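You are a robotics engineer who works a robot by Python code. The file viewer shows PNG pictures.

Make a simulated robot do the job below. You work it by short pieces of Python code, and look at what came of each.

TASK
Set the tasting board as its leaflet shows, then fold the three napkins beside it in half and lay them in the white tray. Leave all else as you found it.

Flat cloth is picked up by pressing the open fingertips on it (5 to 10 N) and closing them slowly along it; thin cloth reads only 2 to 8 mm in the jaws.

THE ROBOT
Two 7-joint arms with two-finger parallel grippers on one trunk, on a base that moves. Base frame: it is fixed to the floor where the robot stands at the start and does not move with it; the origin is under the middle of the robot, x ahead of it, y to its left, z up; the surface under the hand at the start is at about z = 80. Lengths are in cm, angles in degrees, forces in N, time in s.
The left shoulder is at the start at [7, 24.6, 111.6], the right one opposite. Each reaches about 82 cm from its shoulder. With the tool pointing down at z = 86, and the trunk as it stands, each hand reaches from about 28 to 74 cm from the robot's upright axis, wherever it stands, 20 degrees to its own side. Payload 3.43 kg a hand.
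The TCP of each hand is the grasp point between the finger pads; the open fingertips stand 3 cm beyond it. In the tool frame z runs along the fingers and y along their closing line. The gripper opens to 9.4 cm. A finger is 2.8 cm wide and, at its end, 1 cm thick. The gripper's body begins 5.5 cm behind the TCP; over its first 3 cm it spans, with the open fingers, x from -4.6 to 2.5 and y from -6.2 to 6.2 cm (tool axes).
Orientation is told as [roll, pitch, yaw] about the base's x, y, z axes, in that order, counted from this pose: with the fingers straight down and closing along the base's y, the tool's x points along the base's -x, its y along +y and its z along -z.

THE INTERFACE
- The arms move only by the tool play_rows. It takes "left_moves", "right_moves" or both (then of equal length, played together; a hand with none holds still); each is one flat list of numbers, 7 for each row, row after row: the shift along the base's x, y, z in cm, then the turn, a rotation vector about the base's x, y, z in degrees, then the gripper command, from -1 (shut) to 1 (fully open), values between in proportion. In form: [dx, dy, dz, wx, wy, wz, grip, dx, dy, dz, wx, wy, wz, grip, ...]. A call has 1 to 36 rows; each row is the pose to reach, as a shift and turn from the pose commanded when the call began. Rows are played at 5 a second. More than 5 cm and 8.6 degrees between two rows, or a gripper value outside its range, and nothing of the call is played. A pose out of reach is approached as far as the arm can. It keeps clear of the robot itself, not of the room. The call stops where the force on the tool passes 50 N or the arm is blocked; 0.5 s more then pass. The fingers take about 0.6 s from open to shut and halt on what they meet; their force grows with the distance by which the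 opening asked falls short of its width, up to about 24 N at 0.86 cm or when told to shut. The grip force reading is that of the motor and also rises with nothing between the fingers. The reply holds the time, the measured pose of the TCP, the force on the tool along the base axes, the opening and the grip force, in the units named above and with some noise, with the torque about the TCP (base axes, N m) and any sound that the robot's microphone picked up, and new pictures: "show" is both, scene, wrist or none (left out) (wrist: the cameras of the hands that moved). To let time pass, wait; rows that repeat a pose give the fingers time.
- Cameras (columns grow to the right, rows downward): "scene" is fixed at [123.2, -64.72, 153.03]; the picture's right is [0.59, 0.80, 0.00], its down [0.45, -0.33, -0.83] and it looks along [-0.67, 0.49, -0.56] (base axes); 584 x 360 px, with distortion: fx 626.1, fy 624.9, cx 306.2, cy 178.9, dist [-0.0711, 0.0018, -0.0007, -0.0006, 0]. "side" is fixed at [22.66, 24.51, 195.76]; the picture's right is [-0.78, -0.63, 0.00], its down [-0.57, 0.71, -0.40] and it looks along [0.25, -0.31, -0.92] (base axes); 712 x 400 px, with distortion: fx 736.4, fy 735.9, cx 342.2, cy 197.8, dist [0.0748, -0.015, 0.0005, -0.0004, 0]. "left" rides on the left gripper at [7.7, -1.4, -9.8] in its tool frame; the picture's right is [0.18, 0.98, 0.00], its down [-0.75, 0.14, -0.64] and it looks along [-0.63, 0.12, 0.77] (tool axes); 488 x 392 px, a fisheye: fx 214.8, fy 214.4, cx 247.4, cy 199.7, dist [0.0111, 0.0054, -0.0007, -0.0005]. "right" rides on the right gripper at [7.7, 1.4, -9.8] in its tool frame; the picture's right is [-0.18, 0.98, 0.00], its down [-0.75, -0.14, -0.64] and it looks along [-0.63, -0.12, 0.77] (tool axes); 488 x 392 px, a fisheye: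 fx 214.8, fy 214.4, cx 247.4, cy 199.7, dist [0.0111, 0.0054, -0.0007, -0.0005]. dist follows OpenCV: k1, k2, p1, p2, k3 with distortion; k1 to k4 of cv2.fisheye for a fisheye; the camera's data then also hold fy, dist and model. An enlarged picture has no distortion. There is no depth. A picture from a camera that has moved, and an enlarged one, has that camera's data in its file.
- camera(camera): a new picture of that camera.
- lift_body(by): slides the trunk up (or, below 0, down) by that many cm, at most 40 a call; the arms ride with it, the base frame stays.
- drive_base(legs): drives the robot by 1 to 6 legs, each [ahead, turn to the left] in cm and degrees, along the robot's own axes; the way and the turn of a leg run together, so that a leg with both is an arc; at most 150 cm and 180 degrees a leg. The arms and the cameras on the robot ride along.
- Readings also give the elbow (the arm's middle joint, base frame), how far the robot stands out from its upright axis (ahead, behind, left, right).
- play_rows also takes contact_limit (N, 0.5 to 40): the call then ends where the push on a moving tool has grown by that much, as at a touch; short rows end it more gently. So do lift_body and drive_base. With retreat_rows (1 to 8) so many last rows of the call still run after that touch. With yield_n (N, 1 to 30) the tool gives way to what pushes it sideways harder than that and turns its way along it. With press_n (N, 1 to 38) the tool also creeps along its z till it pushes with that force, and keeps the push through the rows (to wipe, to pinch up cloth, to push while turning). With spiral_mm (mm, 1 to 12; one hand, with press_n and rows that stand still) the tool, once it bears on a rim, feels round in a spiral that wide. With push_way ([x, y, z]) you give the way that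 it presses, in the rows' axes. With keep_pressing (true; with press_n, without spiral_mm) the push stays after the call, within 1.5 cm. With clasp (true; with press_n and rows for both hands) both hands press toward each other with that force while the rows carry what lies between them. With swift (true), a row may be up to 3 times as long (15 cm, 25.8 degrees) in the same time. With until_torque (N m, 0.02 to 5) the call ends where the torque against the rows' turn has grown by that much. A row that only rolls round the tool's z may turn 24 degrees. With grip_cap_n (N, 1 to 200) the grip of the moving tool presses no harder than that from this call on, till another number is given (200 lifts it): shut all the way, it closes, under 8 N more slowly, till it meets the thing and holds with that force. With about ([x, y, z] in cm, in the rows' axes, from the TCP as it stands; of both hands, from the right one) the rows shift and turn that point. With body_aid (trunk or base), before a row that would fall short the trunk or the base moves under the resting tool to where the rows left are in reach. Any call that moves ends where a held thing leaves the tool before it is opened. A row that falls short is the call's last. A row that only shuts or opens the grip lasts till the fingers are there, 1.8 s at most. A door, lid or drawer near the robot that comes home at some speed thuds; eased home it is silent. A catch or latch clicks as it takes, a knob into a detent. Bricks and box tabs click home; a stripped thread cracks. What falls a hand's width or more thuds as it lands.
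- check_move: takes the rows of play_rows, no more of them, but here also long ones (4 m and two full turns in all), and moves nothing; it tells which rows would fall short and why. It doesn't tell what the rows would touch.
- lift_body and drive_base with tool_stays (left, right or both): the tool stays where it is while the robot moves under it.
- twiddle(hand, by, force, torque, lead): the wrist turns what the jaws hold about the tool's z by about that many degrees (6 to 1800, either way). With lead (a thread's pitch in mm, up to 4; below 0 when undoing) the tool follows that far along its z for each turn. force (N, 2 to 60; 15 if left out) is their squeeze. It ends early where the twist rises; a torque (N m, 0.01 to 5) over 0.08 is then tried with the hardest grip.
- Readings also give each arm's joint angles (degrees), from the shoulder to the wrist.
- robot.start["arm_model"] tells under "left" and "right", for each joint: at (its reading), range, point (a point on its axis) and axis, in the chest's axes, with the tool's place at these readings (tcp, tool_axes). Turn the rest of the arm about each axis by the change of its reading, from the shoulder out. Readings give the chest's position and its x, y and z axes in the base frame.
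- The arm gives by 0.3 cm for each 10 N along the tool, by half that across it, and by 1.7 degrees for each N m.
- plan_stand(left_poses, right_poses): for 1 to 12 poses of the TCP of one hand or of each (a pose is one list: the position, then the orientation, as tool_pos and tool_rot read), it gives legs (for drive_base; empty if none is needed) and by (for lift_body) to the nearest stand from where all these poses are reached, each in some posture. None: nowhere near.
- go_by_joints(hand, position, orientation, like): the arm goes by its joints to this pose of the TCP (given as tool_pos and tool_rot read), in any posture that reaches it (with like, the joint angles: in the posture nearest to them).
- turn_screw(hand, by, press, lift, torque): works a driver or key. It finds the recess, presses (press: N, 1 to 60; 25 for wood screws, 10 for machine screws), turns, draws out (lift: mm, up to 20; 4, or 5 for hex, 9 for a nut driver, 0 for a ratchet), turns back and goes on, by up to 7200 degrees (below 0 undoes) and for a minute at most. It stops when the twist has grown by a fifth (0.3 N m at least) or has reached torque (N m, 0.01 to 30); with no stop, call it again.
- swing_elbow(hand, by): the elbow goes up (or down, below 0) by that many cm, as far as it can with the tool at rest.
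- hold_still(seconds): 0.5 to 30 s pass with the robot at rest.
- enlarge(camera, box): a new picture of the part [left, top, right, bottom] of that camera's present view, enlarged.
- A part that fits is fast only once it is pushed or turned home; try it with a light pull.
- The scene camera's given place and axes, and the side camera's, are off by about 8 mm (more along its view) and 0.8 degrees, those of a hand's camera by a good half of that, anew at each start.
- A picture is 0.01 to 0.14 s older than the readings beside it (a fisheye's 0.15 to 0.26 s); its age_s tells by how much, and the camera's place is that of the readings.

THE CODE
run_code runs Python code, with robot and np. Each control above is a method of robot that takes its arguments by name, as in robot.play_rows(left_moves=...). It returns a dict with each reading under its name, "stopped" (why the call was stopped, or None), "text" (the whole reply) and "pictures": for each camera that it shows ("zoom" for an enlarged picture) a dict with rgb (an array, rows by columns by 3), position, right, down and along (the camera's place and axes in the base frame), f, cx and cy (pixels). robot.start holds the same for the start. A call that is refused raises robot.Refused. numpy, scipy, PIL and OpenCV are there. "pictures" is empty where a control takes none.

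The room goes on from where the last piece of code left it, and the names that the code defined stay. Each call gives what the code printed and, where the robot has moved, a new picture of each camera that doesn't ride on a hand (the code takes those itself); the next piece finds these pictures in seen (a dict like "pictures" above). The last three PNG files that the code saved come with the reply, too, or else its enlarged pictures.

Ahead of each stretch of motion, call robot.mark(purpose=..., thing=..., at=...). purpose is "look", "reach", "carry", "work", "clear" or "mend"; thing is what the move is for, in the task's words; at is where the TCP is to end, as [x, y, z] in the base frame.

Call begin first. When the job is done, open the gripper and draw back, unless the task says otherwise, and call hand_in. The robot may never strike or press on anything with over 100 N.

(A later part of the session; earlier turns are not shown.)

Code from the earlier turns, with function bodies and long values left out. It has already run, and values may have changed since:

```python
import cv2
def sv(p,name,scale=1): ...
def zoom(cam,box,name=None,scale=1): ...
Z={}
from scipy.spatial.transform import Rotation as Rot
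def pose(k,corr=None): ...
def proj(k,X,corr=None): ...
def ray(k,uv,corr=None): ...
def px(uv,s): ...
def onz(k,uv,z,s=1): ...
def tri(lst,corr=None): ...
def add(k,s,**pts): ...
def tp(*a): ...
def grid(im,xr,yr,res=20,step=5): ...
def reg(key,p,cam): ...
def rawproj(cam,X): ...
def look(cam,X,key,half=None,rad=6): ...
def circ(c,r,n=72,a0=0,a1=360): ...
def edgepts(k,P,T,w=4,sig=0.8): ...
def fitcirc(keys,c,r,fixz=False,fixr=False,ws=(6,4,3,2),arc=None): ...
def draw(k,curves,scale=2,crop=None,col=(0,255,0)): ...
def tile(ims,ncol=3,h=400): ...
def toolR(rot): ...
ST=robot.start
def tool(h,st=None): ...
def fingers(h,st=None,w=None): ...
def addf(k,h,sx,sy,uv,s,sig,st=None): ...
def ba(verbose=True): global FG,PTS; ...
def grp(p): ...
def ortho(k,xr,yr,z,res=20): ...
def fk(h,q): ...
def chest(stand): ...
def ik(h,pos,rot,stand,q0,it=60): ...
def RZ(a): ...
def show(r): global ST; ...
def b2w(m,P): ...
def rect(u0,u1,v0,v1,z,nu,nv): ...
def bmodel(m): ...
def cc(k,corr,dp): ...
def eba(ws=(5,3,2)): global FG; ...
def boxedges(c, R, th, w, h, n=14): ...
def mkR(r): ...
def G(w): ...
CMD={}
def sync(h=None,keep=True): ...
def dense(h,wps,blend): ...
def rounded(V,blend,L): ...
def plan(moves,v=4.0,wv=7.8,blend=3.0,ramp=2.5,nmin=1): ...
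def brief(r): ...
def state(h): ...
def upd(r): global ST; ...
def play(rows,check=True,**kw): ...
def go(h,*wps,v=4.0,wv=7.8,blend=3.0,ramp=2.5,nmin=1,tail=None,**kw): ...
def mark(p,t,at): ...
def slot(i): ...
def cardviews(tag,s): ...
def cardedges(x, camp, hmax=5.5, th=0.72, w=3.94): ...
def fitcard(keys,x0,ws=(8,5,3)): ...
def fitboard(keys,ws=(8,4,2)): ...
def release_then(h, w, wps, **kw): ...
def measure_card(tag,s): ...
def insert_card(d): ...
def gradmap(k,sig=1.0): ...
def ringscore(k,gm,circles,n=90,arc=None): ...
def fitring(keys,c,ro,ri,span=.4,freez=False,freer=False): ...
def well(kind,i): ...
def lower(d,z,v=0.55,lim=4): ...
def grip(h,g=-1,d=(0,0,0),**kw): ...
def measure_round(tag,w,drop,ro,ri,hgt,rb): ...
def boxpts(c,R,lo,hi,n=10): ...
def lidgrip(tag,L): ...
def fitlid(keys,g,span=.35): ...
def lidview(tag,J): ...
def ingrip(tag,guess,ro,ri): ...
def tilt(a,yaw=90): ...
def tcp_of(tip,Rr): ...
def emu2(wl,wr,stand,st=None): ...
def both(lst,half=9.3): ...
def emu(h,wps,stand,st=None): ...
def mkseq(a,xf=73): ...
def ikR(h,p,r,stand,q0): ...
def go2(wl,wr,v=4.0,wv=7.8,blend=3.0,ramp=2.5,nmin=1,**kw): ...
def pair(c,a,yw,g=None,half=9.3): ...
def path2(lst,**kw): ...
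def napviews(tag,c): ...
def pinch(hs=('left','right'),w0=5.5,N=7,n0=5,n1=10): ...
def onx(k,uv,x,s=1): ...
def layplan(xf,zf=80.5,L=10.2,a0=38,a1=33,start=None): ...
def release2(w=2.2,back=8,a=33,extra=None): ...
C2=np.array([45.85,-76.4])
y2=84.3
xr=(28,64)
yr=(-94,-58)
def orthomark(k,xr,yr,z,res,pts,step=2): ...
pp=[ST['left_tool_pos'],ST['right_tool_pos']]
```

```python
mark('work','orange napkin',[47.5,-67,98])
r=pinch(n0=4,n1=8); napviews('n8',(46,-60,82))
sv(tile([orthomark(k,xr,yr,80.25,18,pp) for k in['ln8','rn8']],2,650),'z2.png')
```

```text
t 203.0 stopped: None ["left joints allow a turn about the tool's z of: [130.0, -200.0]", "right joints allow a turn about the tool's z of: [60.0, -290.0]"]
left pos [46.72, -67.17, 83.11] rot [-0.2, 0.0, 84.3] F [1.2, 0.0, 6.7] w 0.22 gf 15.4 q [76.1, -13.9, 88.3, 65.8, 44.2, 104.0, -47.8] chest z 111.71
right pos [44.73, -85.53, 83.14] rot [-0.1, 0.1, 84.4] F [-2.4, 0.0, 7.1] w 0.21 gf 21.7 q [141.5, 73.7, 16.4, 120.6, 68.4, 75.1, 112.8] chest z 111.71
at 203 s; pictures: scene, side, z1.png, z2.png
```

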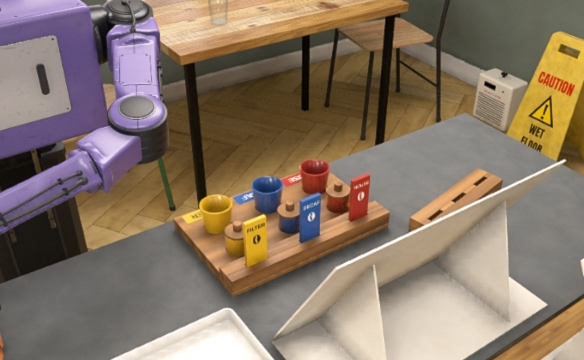

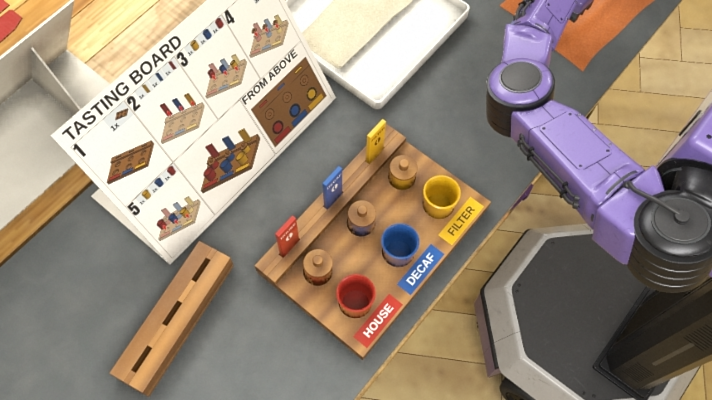

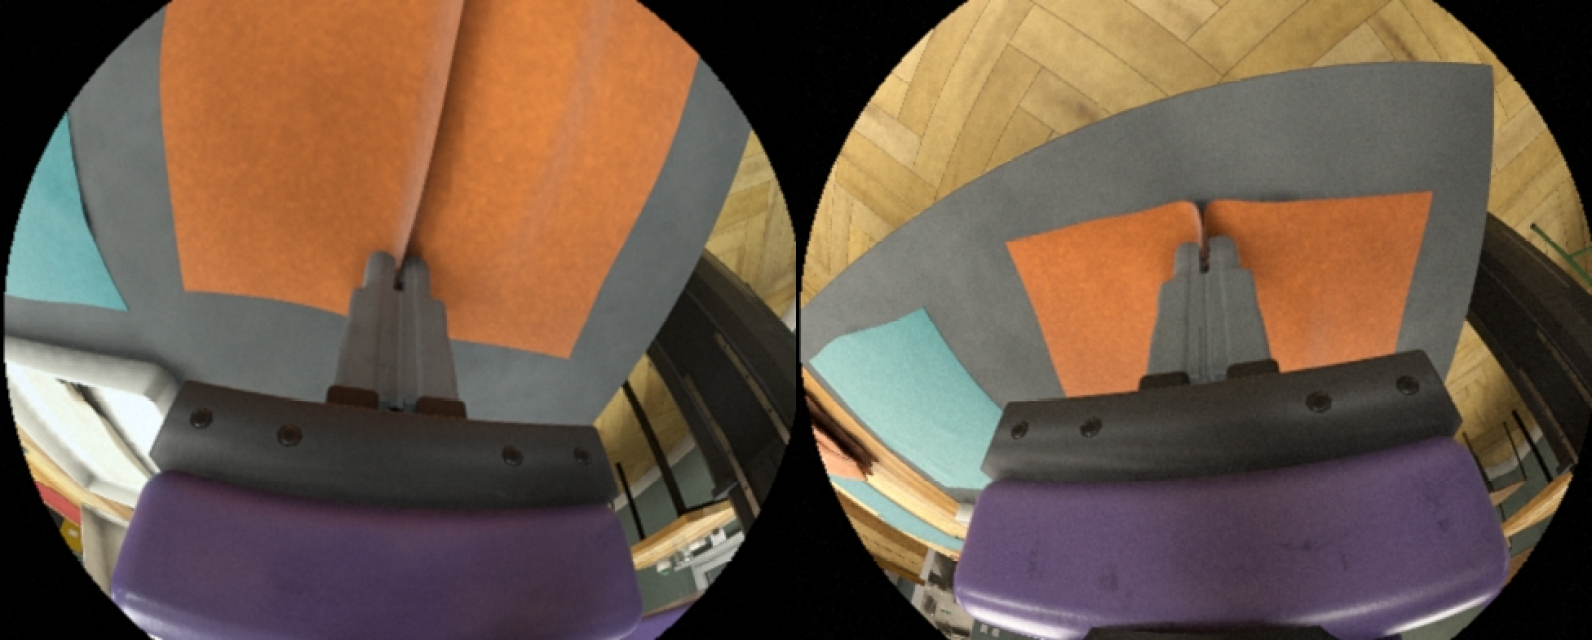

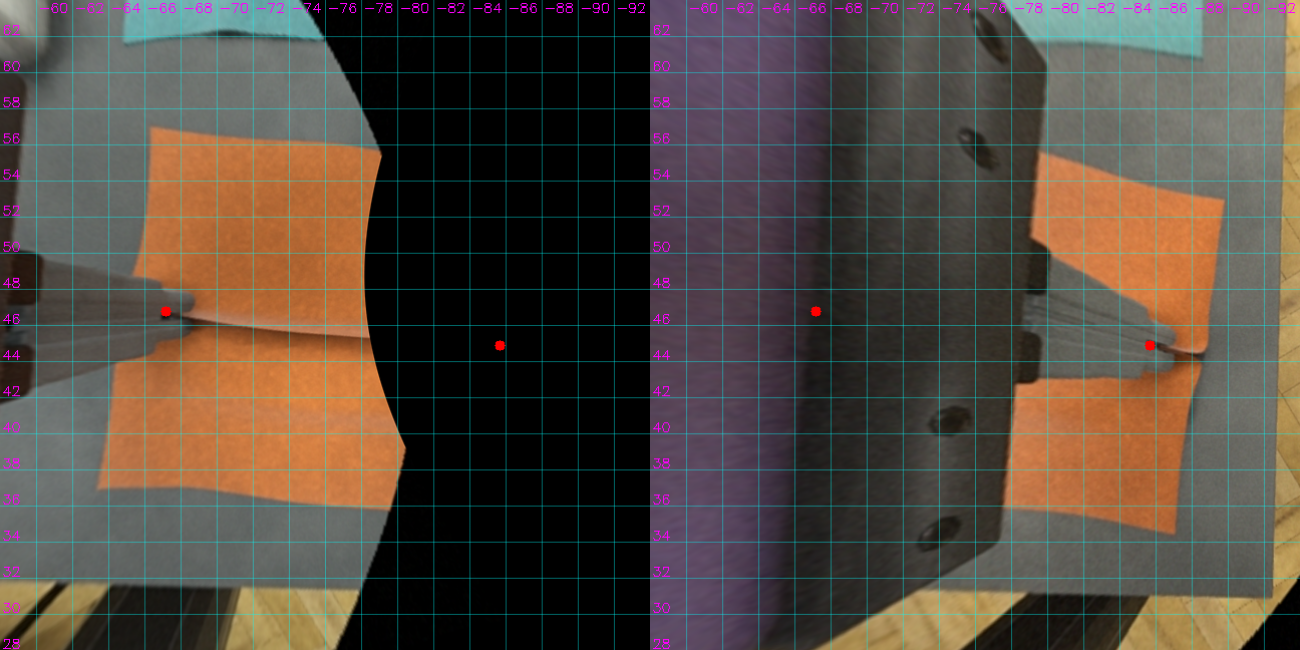

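```python
def unpress():
    for h in('left','right'):
        p,R_,g=CMD[h]; CMD[h]=(p-[0,0,.25],R_,g)
unpress()
pl,pr=CMD['left'][0],CMD['right'][0]; c=(pl+pr)/2; hf=np.linalg.norm((pl-pr)[:2])/2; print(c,hf)
r=go2(*path2([((c[0],c[1],88),0,y2,None,hf),((c[0]+1,c[1]+1,95.5),0,y2,None,hf)]),v=1.7,ramp=2.5)
napviews('n9',(47,-62,88))
```

```text
[ 45.72 -76.35  82.88] 9.233765483268458
t 205.9 stopped: None ["left joints allow a turn about the tool's z of: [120.0, -260.0]", "right joints allow a turn about the tool's z of: [70.0, -270.0]"]
left pos [47.68, -66.17, 98.36] rot [0.0, 0.1, 84.3] F [-0.1, -2.2, -0.5] w 0.21 gf 14.9 q [93.7, -11.6, 95.7, 68.9, 51.8, 118.0, -54.4] chest z 111.73
right pos [45.91, -84.62, 98.48] rot [-0.1, -0.1, 84.3] F [0.2, 1.2, -0.4] w 0.21 gf 22.0 q [153.3, 78.1, 32.7, 120.8, 67.3, 108.2, 97.5] chest z 111.73
at 206 s; pictures: scene, side, z1.png, z2.png
```

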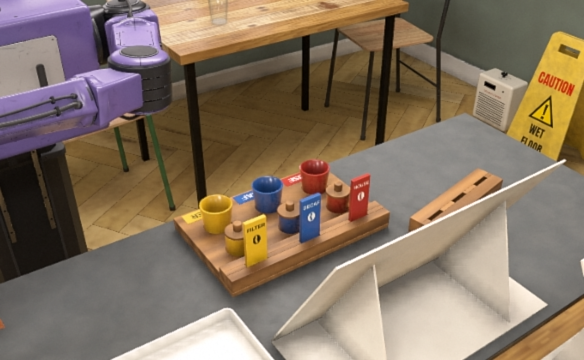

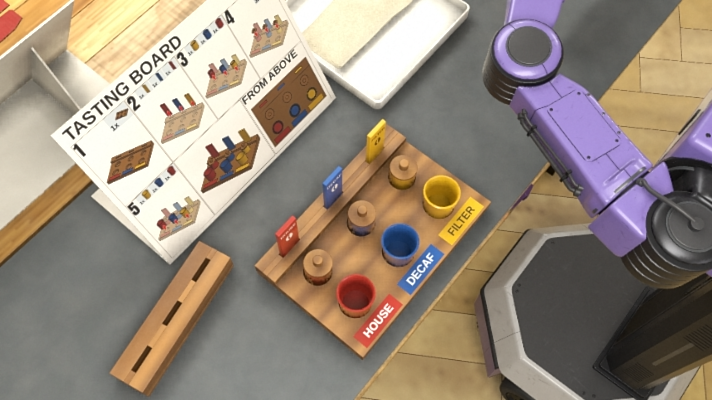

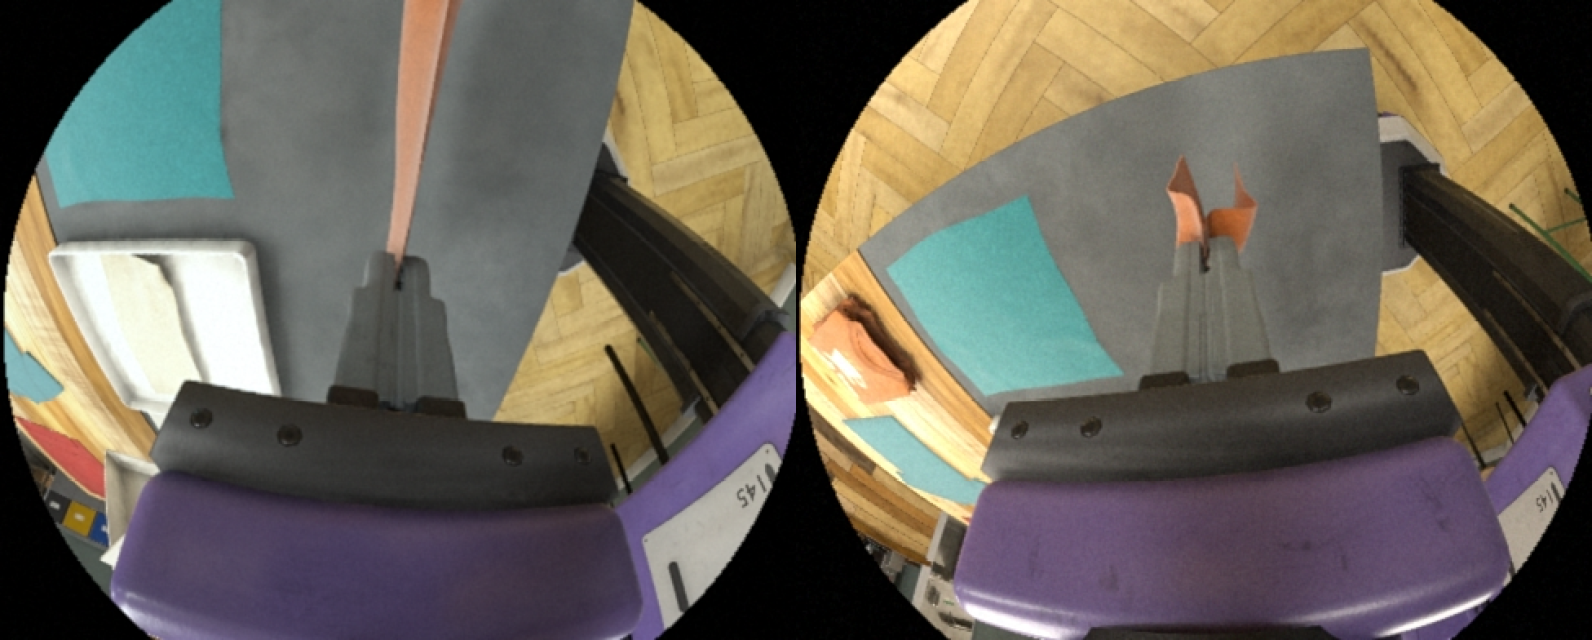

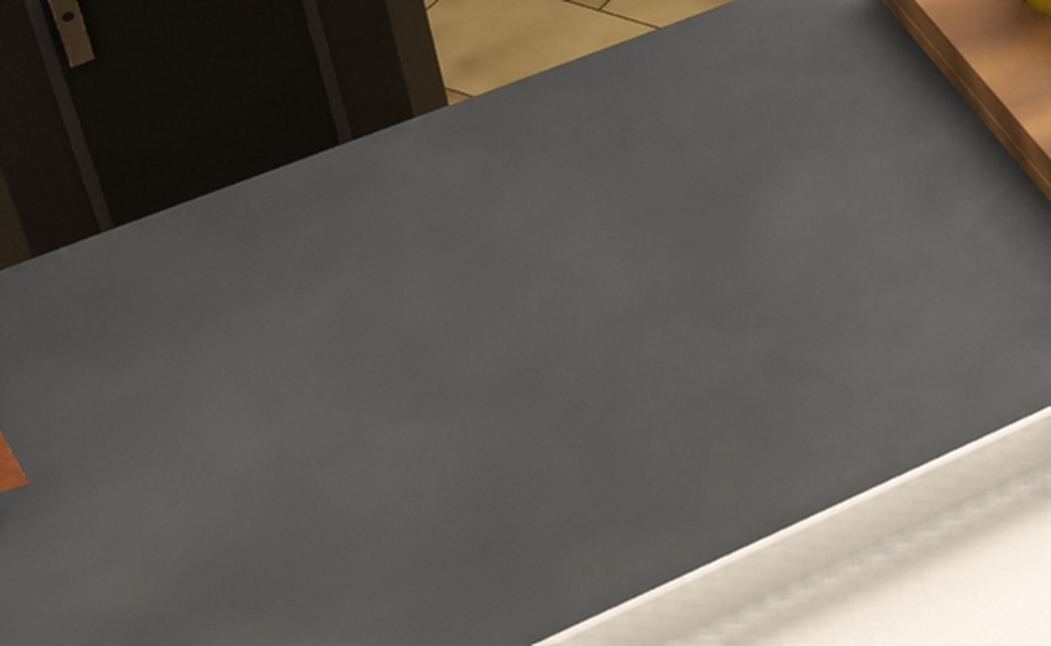

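```python
TY=-46.8; hf=9.17
mark('carry','orange napkin',[67.3,-37.6,84.7])
r=go2(*path2([((53,-62,97),7,86.5,None,hf),((65,-49,97),22,89,None,hf),((79.6,TY,93.6),36,89,None,hf)]),v=3.0,blend=[5,7],ramp=4)
napviews('n10',(72,-45,88))
lay=path2([((79.2,TY,91.6),36,89,None,hf),((76.2,TY,89.9),35,89,None,hf),((68.9,TY,82.2),32,89,None,hf)])
rows=plan(dict(zip(('left','right'),lay)),v=1.3,blend=[1,1.5],ramp=2.5)
print(robot.check_move(**{h+'_moves':[float(x) for x in X.ravel()] for h,X in rows.items()})['text'],ST['left_elbow'])
```

```text
t 210.6 stopped: None ["left joints allow a turn about the tool's z of: [110.0, -260.0]", "right joints allow a turn about the tool's z of: [40.0, -300.0]"]
left pos [77.99, -37.58, 95.94] rot [-35.9, -0.4, 88.9] F [-0.5, 0.2, -0.6] w 0.21 gf 15.7 q [85.3, 20.9, 97.5, 63.0, 36.1, 78.9, -67.2] chest z 111.69
right pos [77.81, -56.04, 96.08] rot [-35.7, -0.9, 89.4] F [-3.7, 1.1, -0.2] w 0.21 gf 21.9 q [105.0, 8.0, 60.4, 56.4, 73.3, 60.4, 128.6] chest z 111.69
every row is in reach [40.0, -17.4, 109.8]
at 211 s; pictures: scene, side, z1.png, z2.png
```

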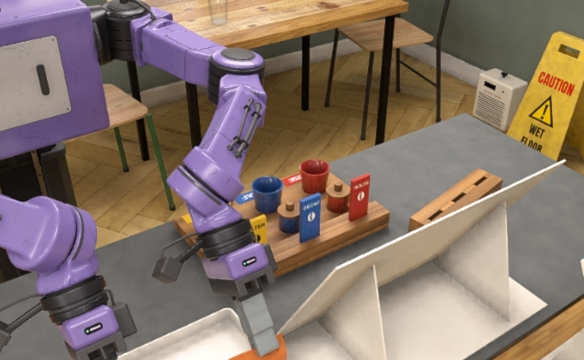

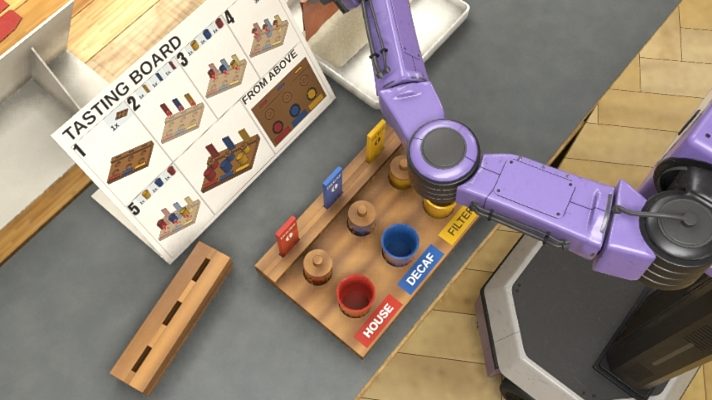

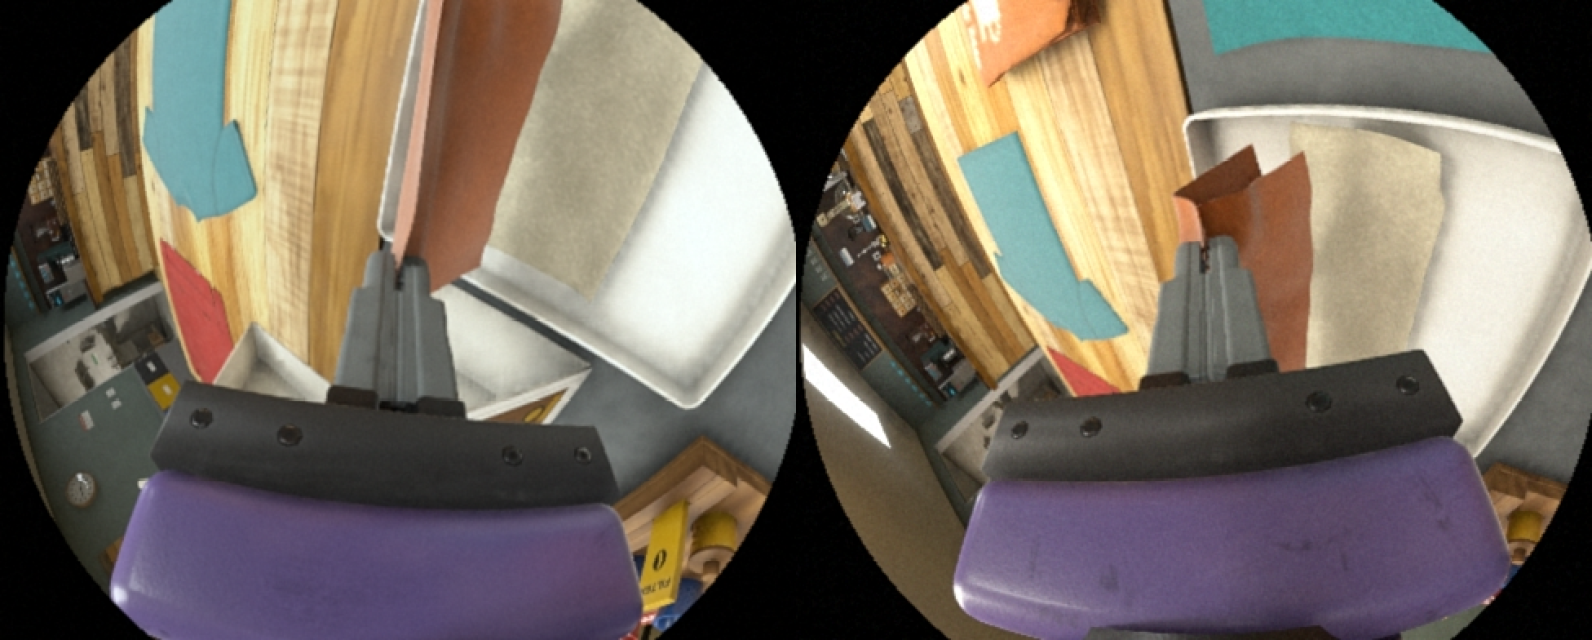

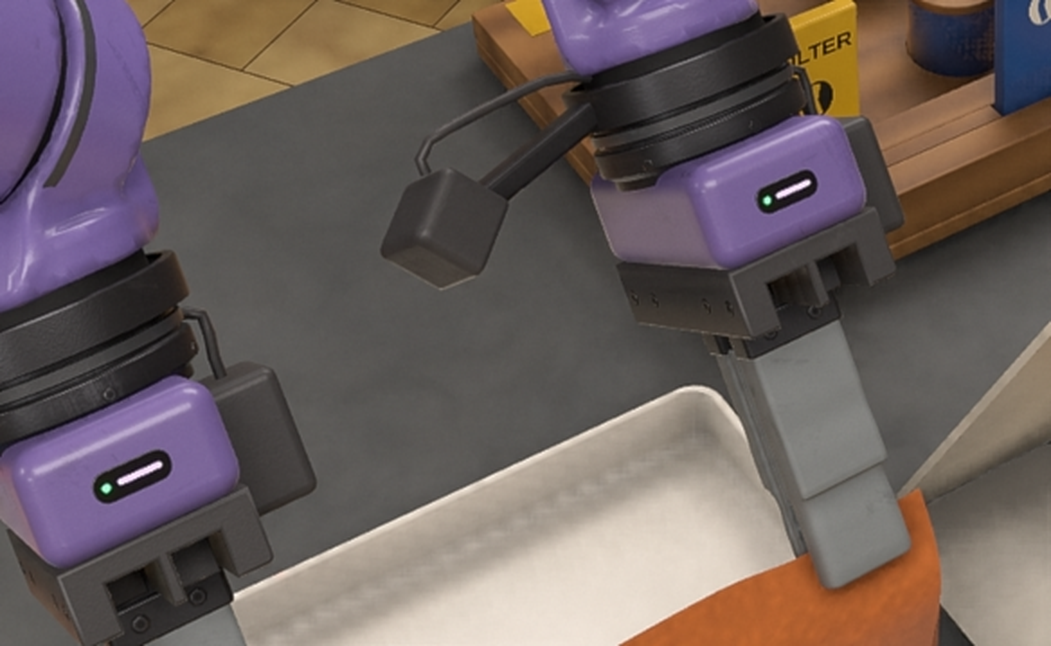

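```python
r=go2(*path2([((78.2,TY,91.7),36,89,None,hf),((75.4,TY,90.0),35,89,None,hf),((68.3,TY,82.1),32,89,None,hf)]),v=1.3,blend=[1,1.5],ramp=2.5)
print(ST['left_elbow']); napviews('n11',(68,-42,88))
```

```text
t 215.0 stopped: None ["left joints allow a turn about the tool's z of: [160.0, -260.0]", "right joints allow a turn about the tool's z of: [80.0, -340.0]"]
left pos [66.88, -37.59, 84.49] rot [-31.9, -0.2, 88.8] F [0.1, -0.2, -0.6] w 0.21 gf 15.2 q [74.9, 34.6, 91.5, 91.4, 26.1, 79.5, -48.7] chest z 111.72
right pos [66.71, -56.09, 84.69] rot [-31.7, -0.8, 89.4] F [-2.3, 1.3, 0.7] w 0.21 gf 21.5 q [105.3, 15.9, 51.9, 86.5, 57.2, 55.5, 159.0] chest z 111.72
[36.6, -11.0, 105.2]
at 215 s; pictures: scene, side, z1.png, z2.png
```

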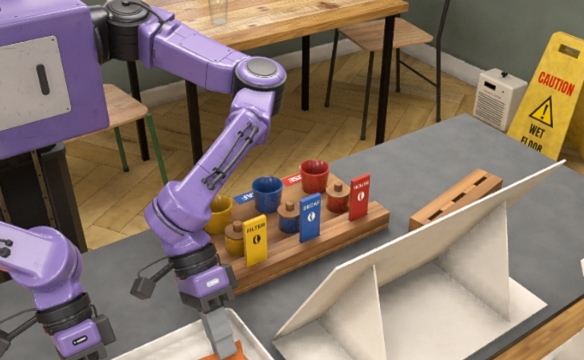

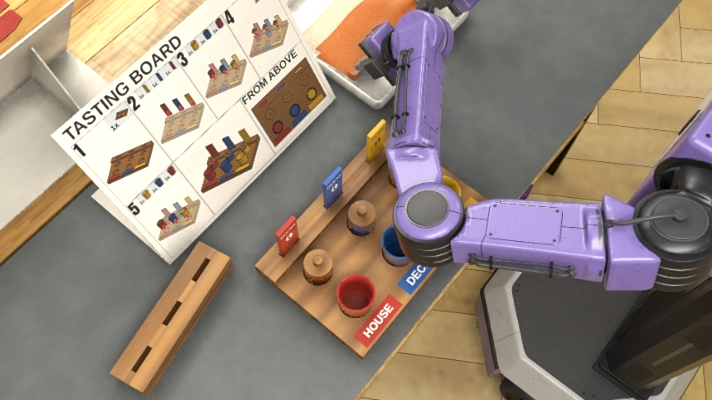

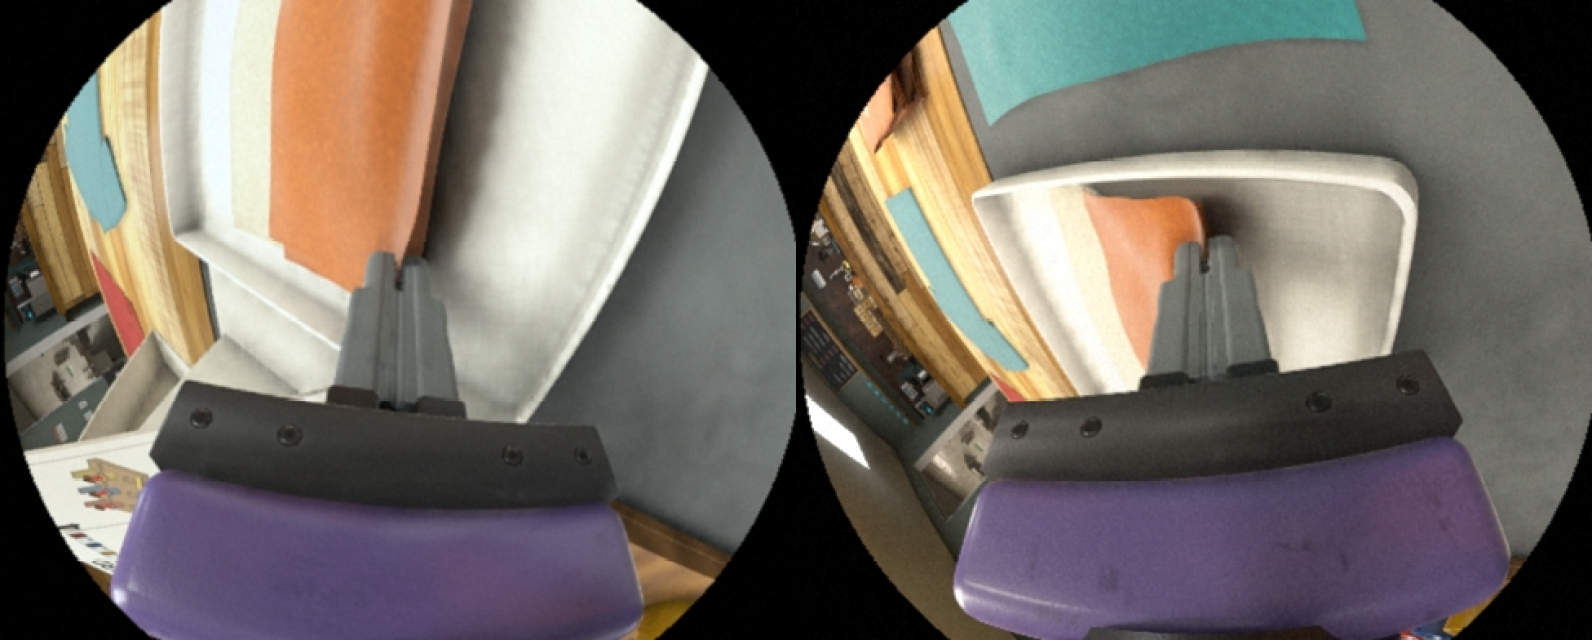

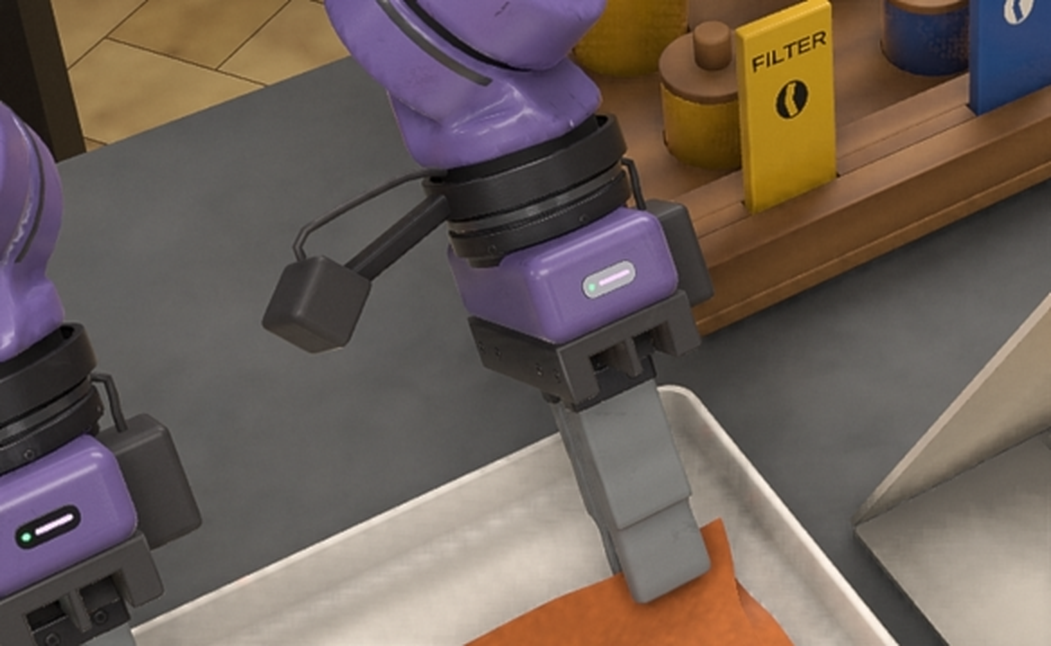

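```python
mark('clear','orange napkin',CMD['left'][0]+[-4.8,0,6.6])
r=release2(a=32)
napviews('n12',(70,-45,84))
xr=(56,92);yr=(-65,-29)
sv(tile([grid(ortho(k,xr,yr,80.7,18),xr,yr,18,2) for k in['ln12','rn12']],2,650),'z2.png')
reg('tn12',zoom('side',[285,0,445,90]),'side'); sv(Z['tn12'],'z3.png',1.6)
```

```text
t 216.9 stopped: None ["left joints allow a turn about the tool's z of: [160.0, -270.0]", "right joints allow a turn about the tool's z of: [90.0, -340.0]"]
left pos [62.07, -37.52, 91.11] rot [-32.0, -0.2, 88.8] F [0.6, 1.2, -1.2] w 2.21 gf 0.0 q [81.2, 41.1, 92.7, 106.5, 26.4, 90.6, -48.5] chest z 111.76
right pos [61.83, -56.05, 91.19] rot [-32.0, -0.6, 89.1] F [-1.7, 0.0, 0.6] w 2.21 gf 0.0 q [116.1, 21.0, 53.5, 101.6, 57.3, 62.9, 161.4] chest z 111.76
at 217 s; pictures: scene, side, z1.png, z2.png, z3.png
```

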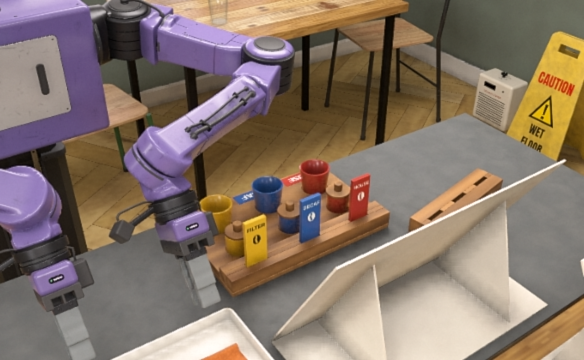

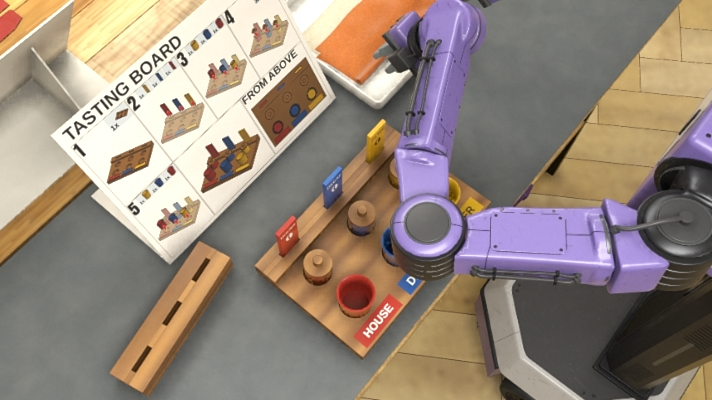

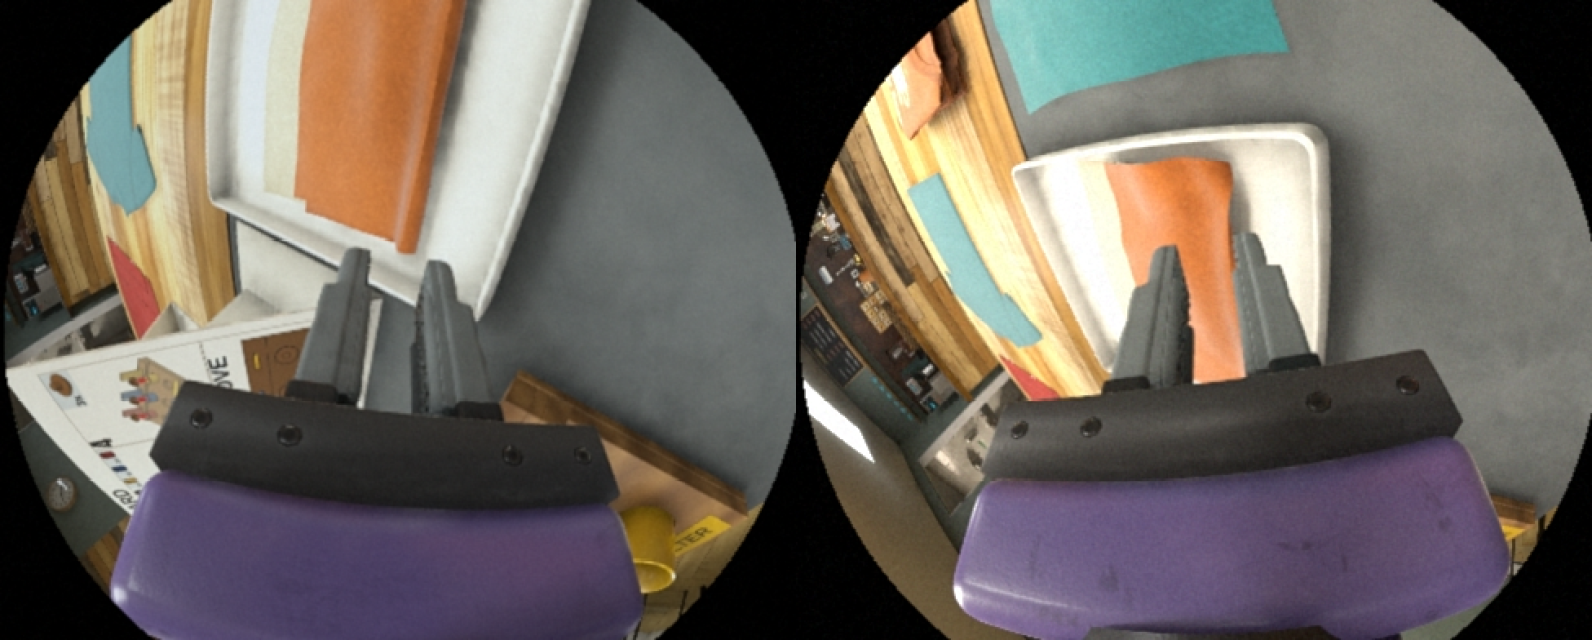

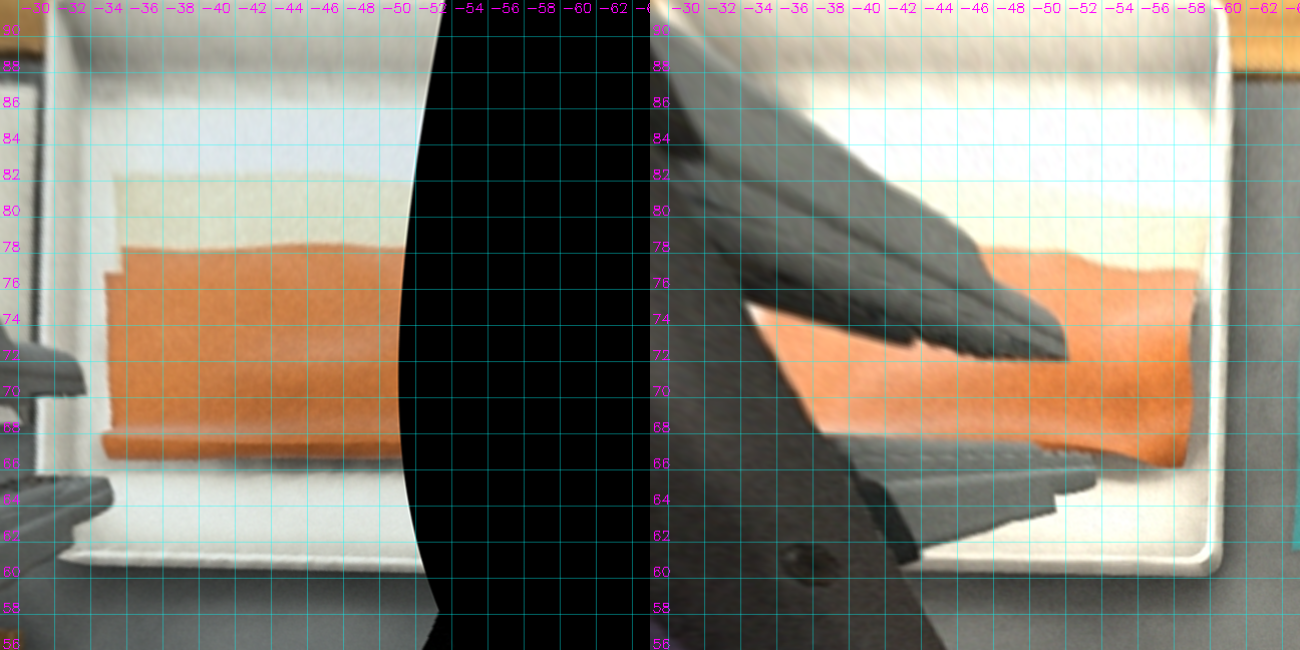

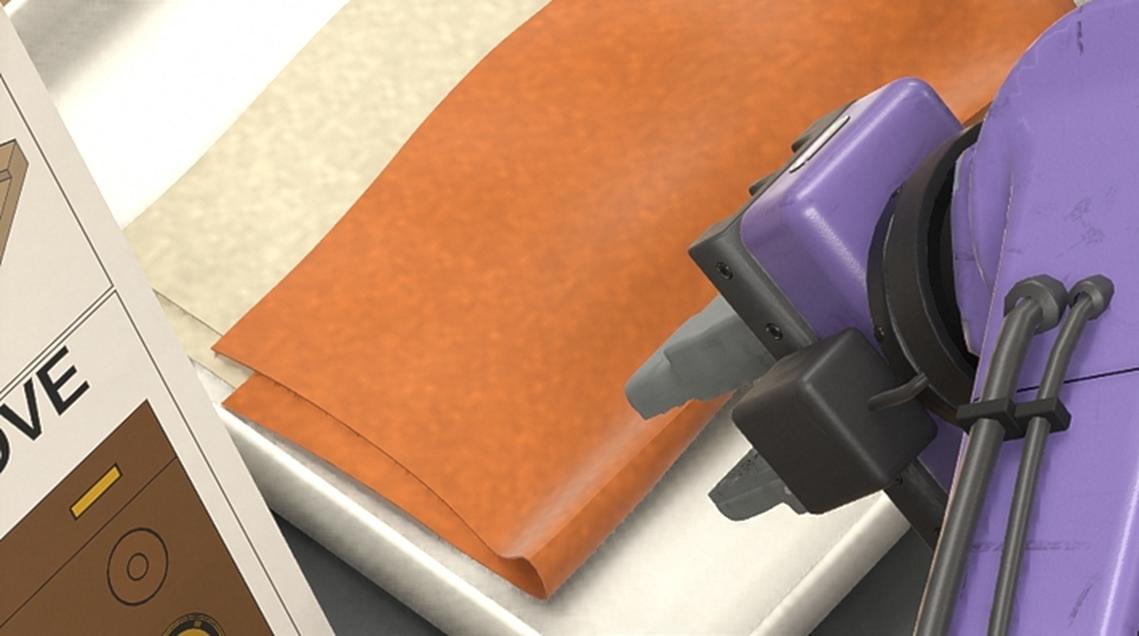

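```python
xr=(54,92);yr=(-96,-58)
sv(tile([grid(ortho(k,xr,yr,80.25,16),xr,yr,16,2) for k in['ln9','rn9','r3']],3,608),'z1.png')
st=(ST['robot x, y, heading'][0],ST['robot x, y, heading'][1],ST['robot x, y, heading'][2],0)
wr=[((65,-72,90),150),((65.5,-76.8,88),178),((65.5,-76.8,83.2),178),((43,-76.8,83.2),178),((43,-76.8,87),178),((51,-86,87),88),((51,-86,83.2),88)]
wl=[((56,-45,92),88),((52,-48,92),88),((52,-48,92),88),((52,-48,92),88),((52,-48,92),88),((51.5,-67.5,87),88),((51.5,-67.5,83.2),88)]
print(emu2(wl,wr,st))
```

```text
every row is in reach
at 217 s; pictures: scene, side, z1.png
```

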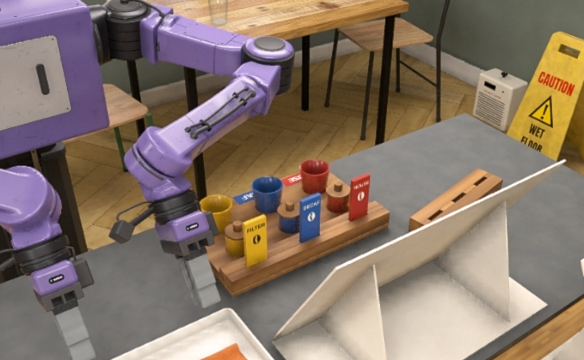

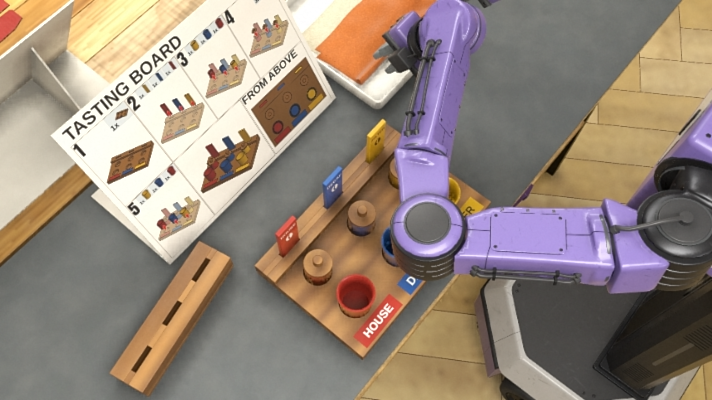

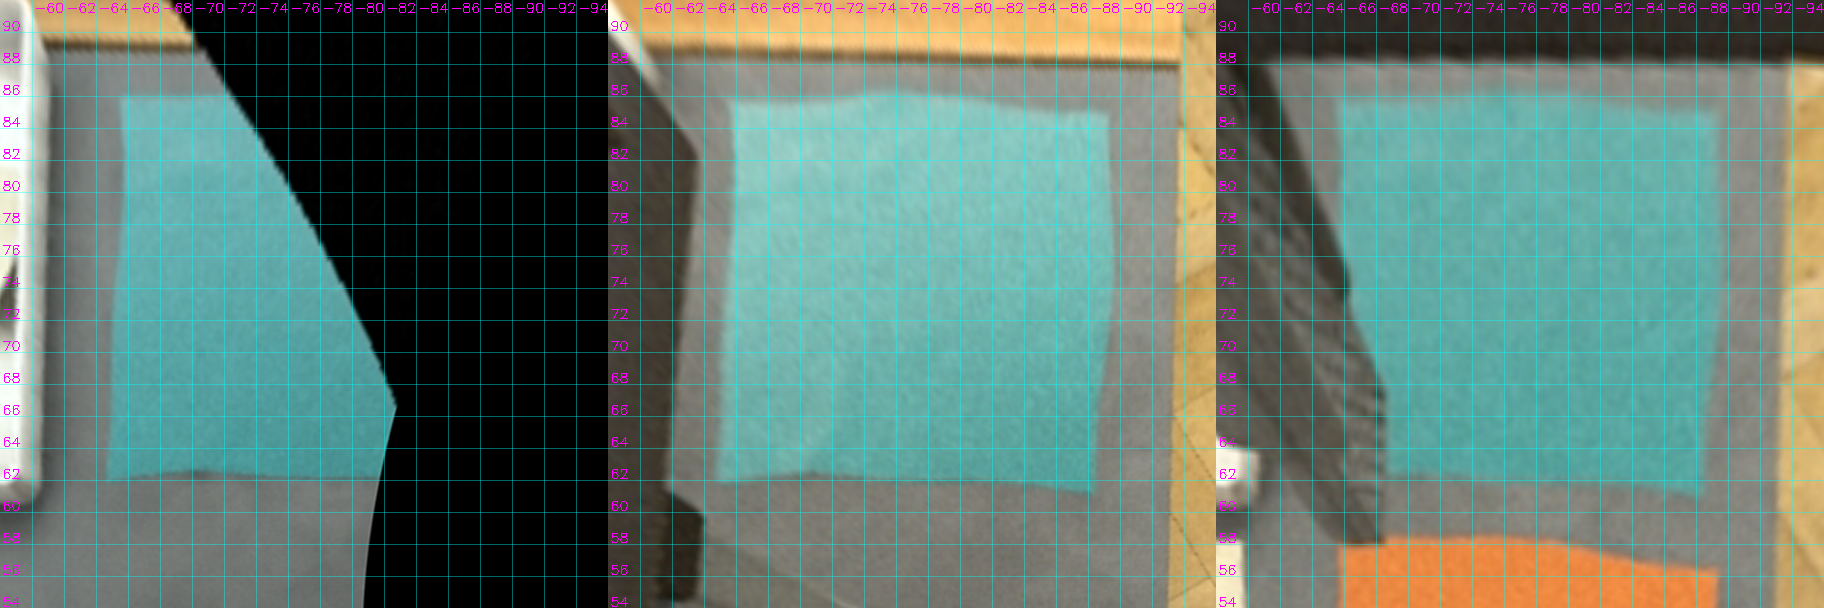

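```python
mark('reach','teal napkin',[66,-77,83.3])
r=go('right',((64.5,-70,90),Rot.from_euler('y',-12,degrees=True)*RZ(145),G(7)),((66,-77,87.3),178,1.0),((66,-77,83.65),178),v=3.5,blend=[4,2],ramp=2.5)
mark('carry','teal napkin',[43.5,-76.6,83.3])
X=plan({'right':[((43.5,-76.6,83.65),178)]},v=1.6,ramp=3)['right']; X=np.vstack([np.tile([0,0,0,0,0,0,1.],(3,1)),X])
r=play({'right':X},press_n=4)
napviews('n13',(50,-62,82))
xr=(30,72);yr=(-96,-54)
sv(tile([orthomark(k,xr,yr,80.25,16,[ST['right_tool_pos']]) for k in['rn13']],2,672),'z2.png')
```

```text
t 220.5 stopped: None ["right joints allow a turn about the tool's z of: [170.0, -170.0]"]
right pos [66.13, -77.14, 83.66] rot [0.1, -0.3, 178.1] F [0.2, -0.6, 0.8] w 9.29 gf 0.0 q [104.0, 31.5, 47.6, 67.2, 95.7, 75.9, 5.3] chest z 111.76
t 225.0 stopped: None ["right joints allow a turn about the tool's z of: [140.0, -210.0]"]
right pos [43.68, -76.61, 83.14] rot [0.0, 0.1, 178.1] F [3.9, -0.7, 4.3] w 9.29 gf 0.0 q [127.9, 61.7, 30.2, 126.9, 69.6, 70.3, 38.7] chest z 111.76
at 225 s; pictures: scene, side, z1.png, z2.png
```

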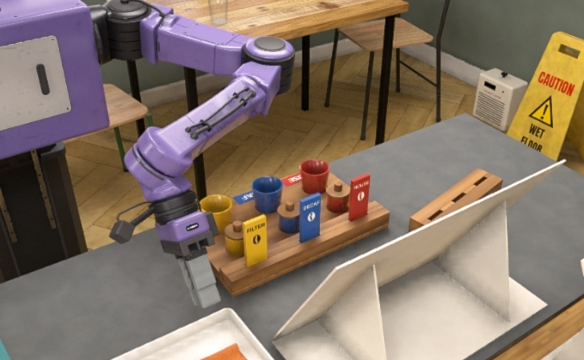

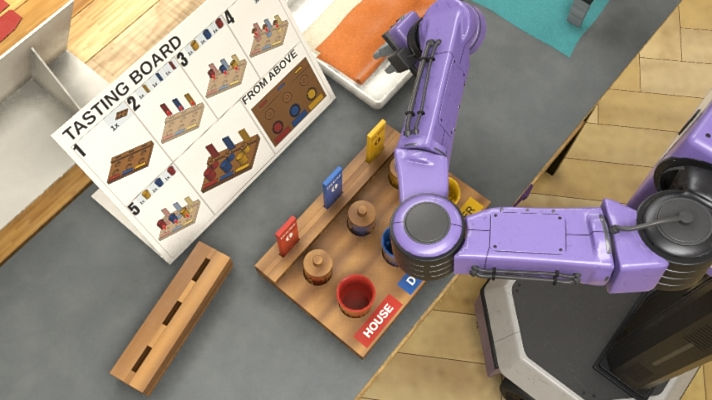

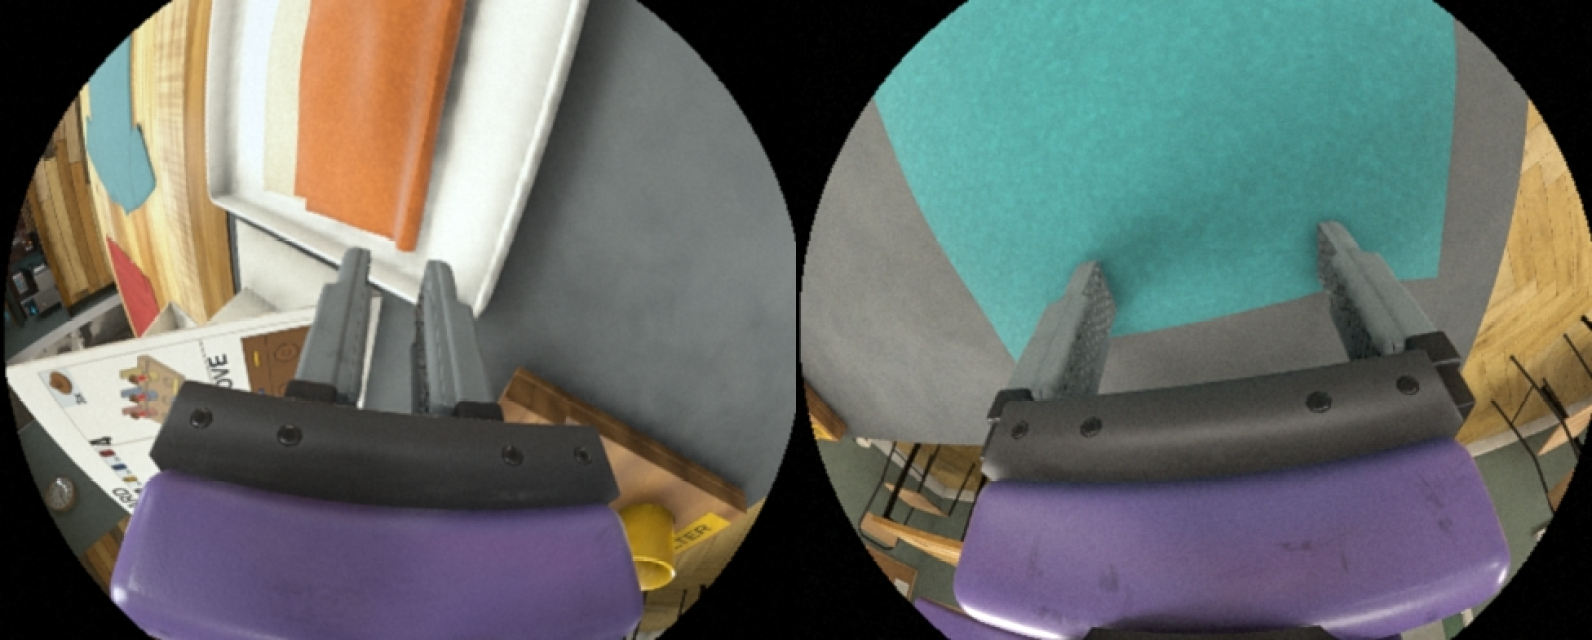

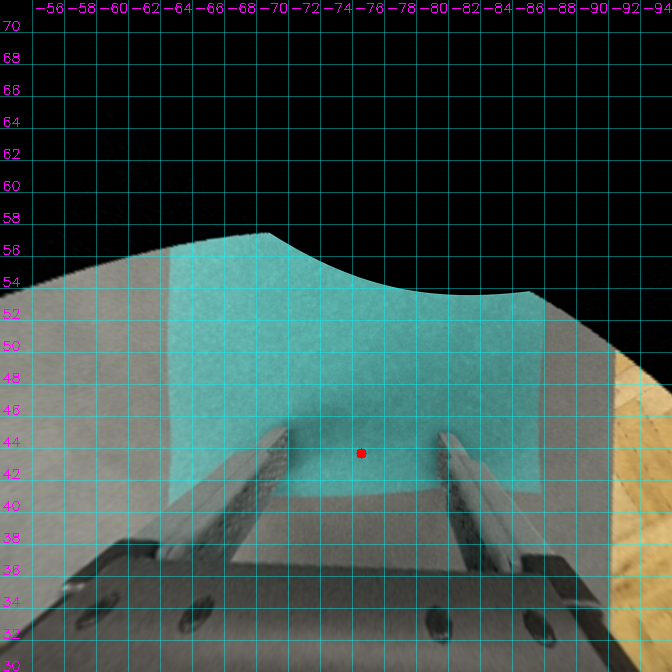

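```python
reg('tn13',zoom('side',[460,0,640,100]),'side')
xr=(34,68);yr=(-92,-58)
sv(tile([grid(ortho('tn13',xr,yr,80.25,18),xr,yr,18,2),grid(ortho('rn13',xr,yr,80.25,18),xr,yr,18,2)],2,612),'z1.png')
```

```text
at 225 s; pictures: z1.png
```

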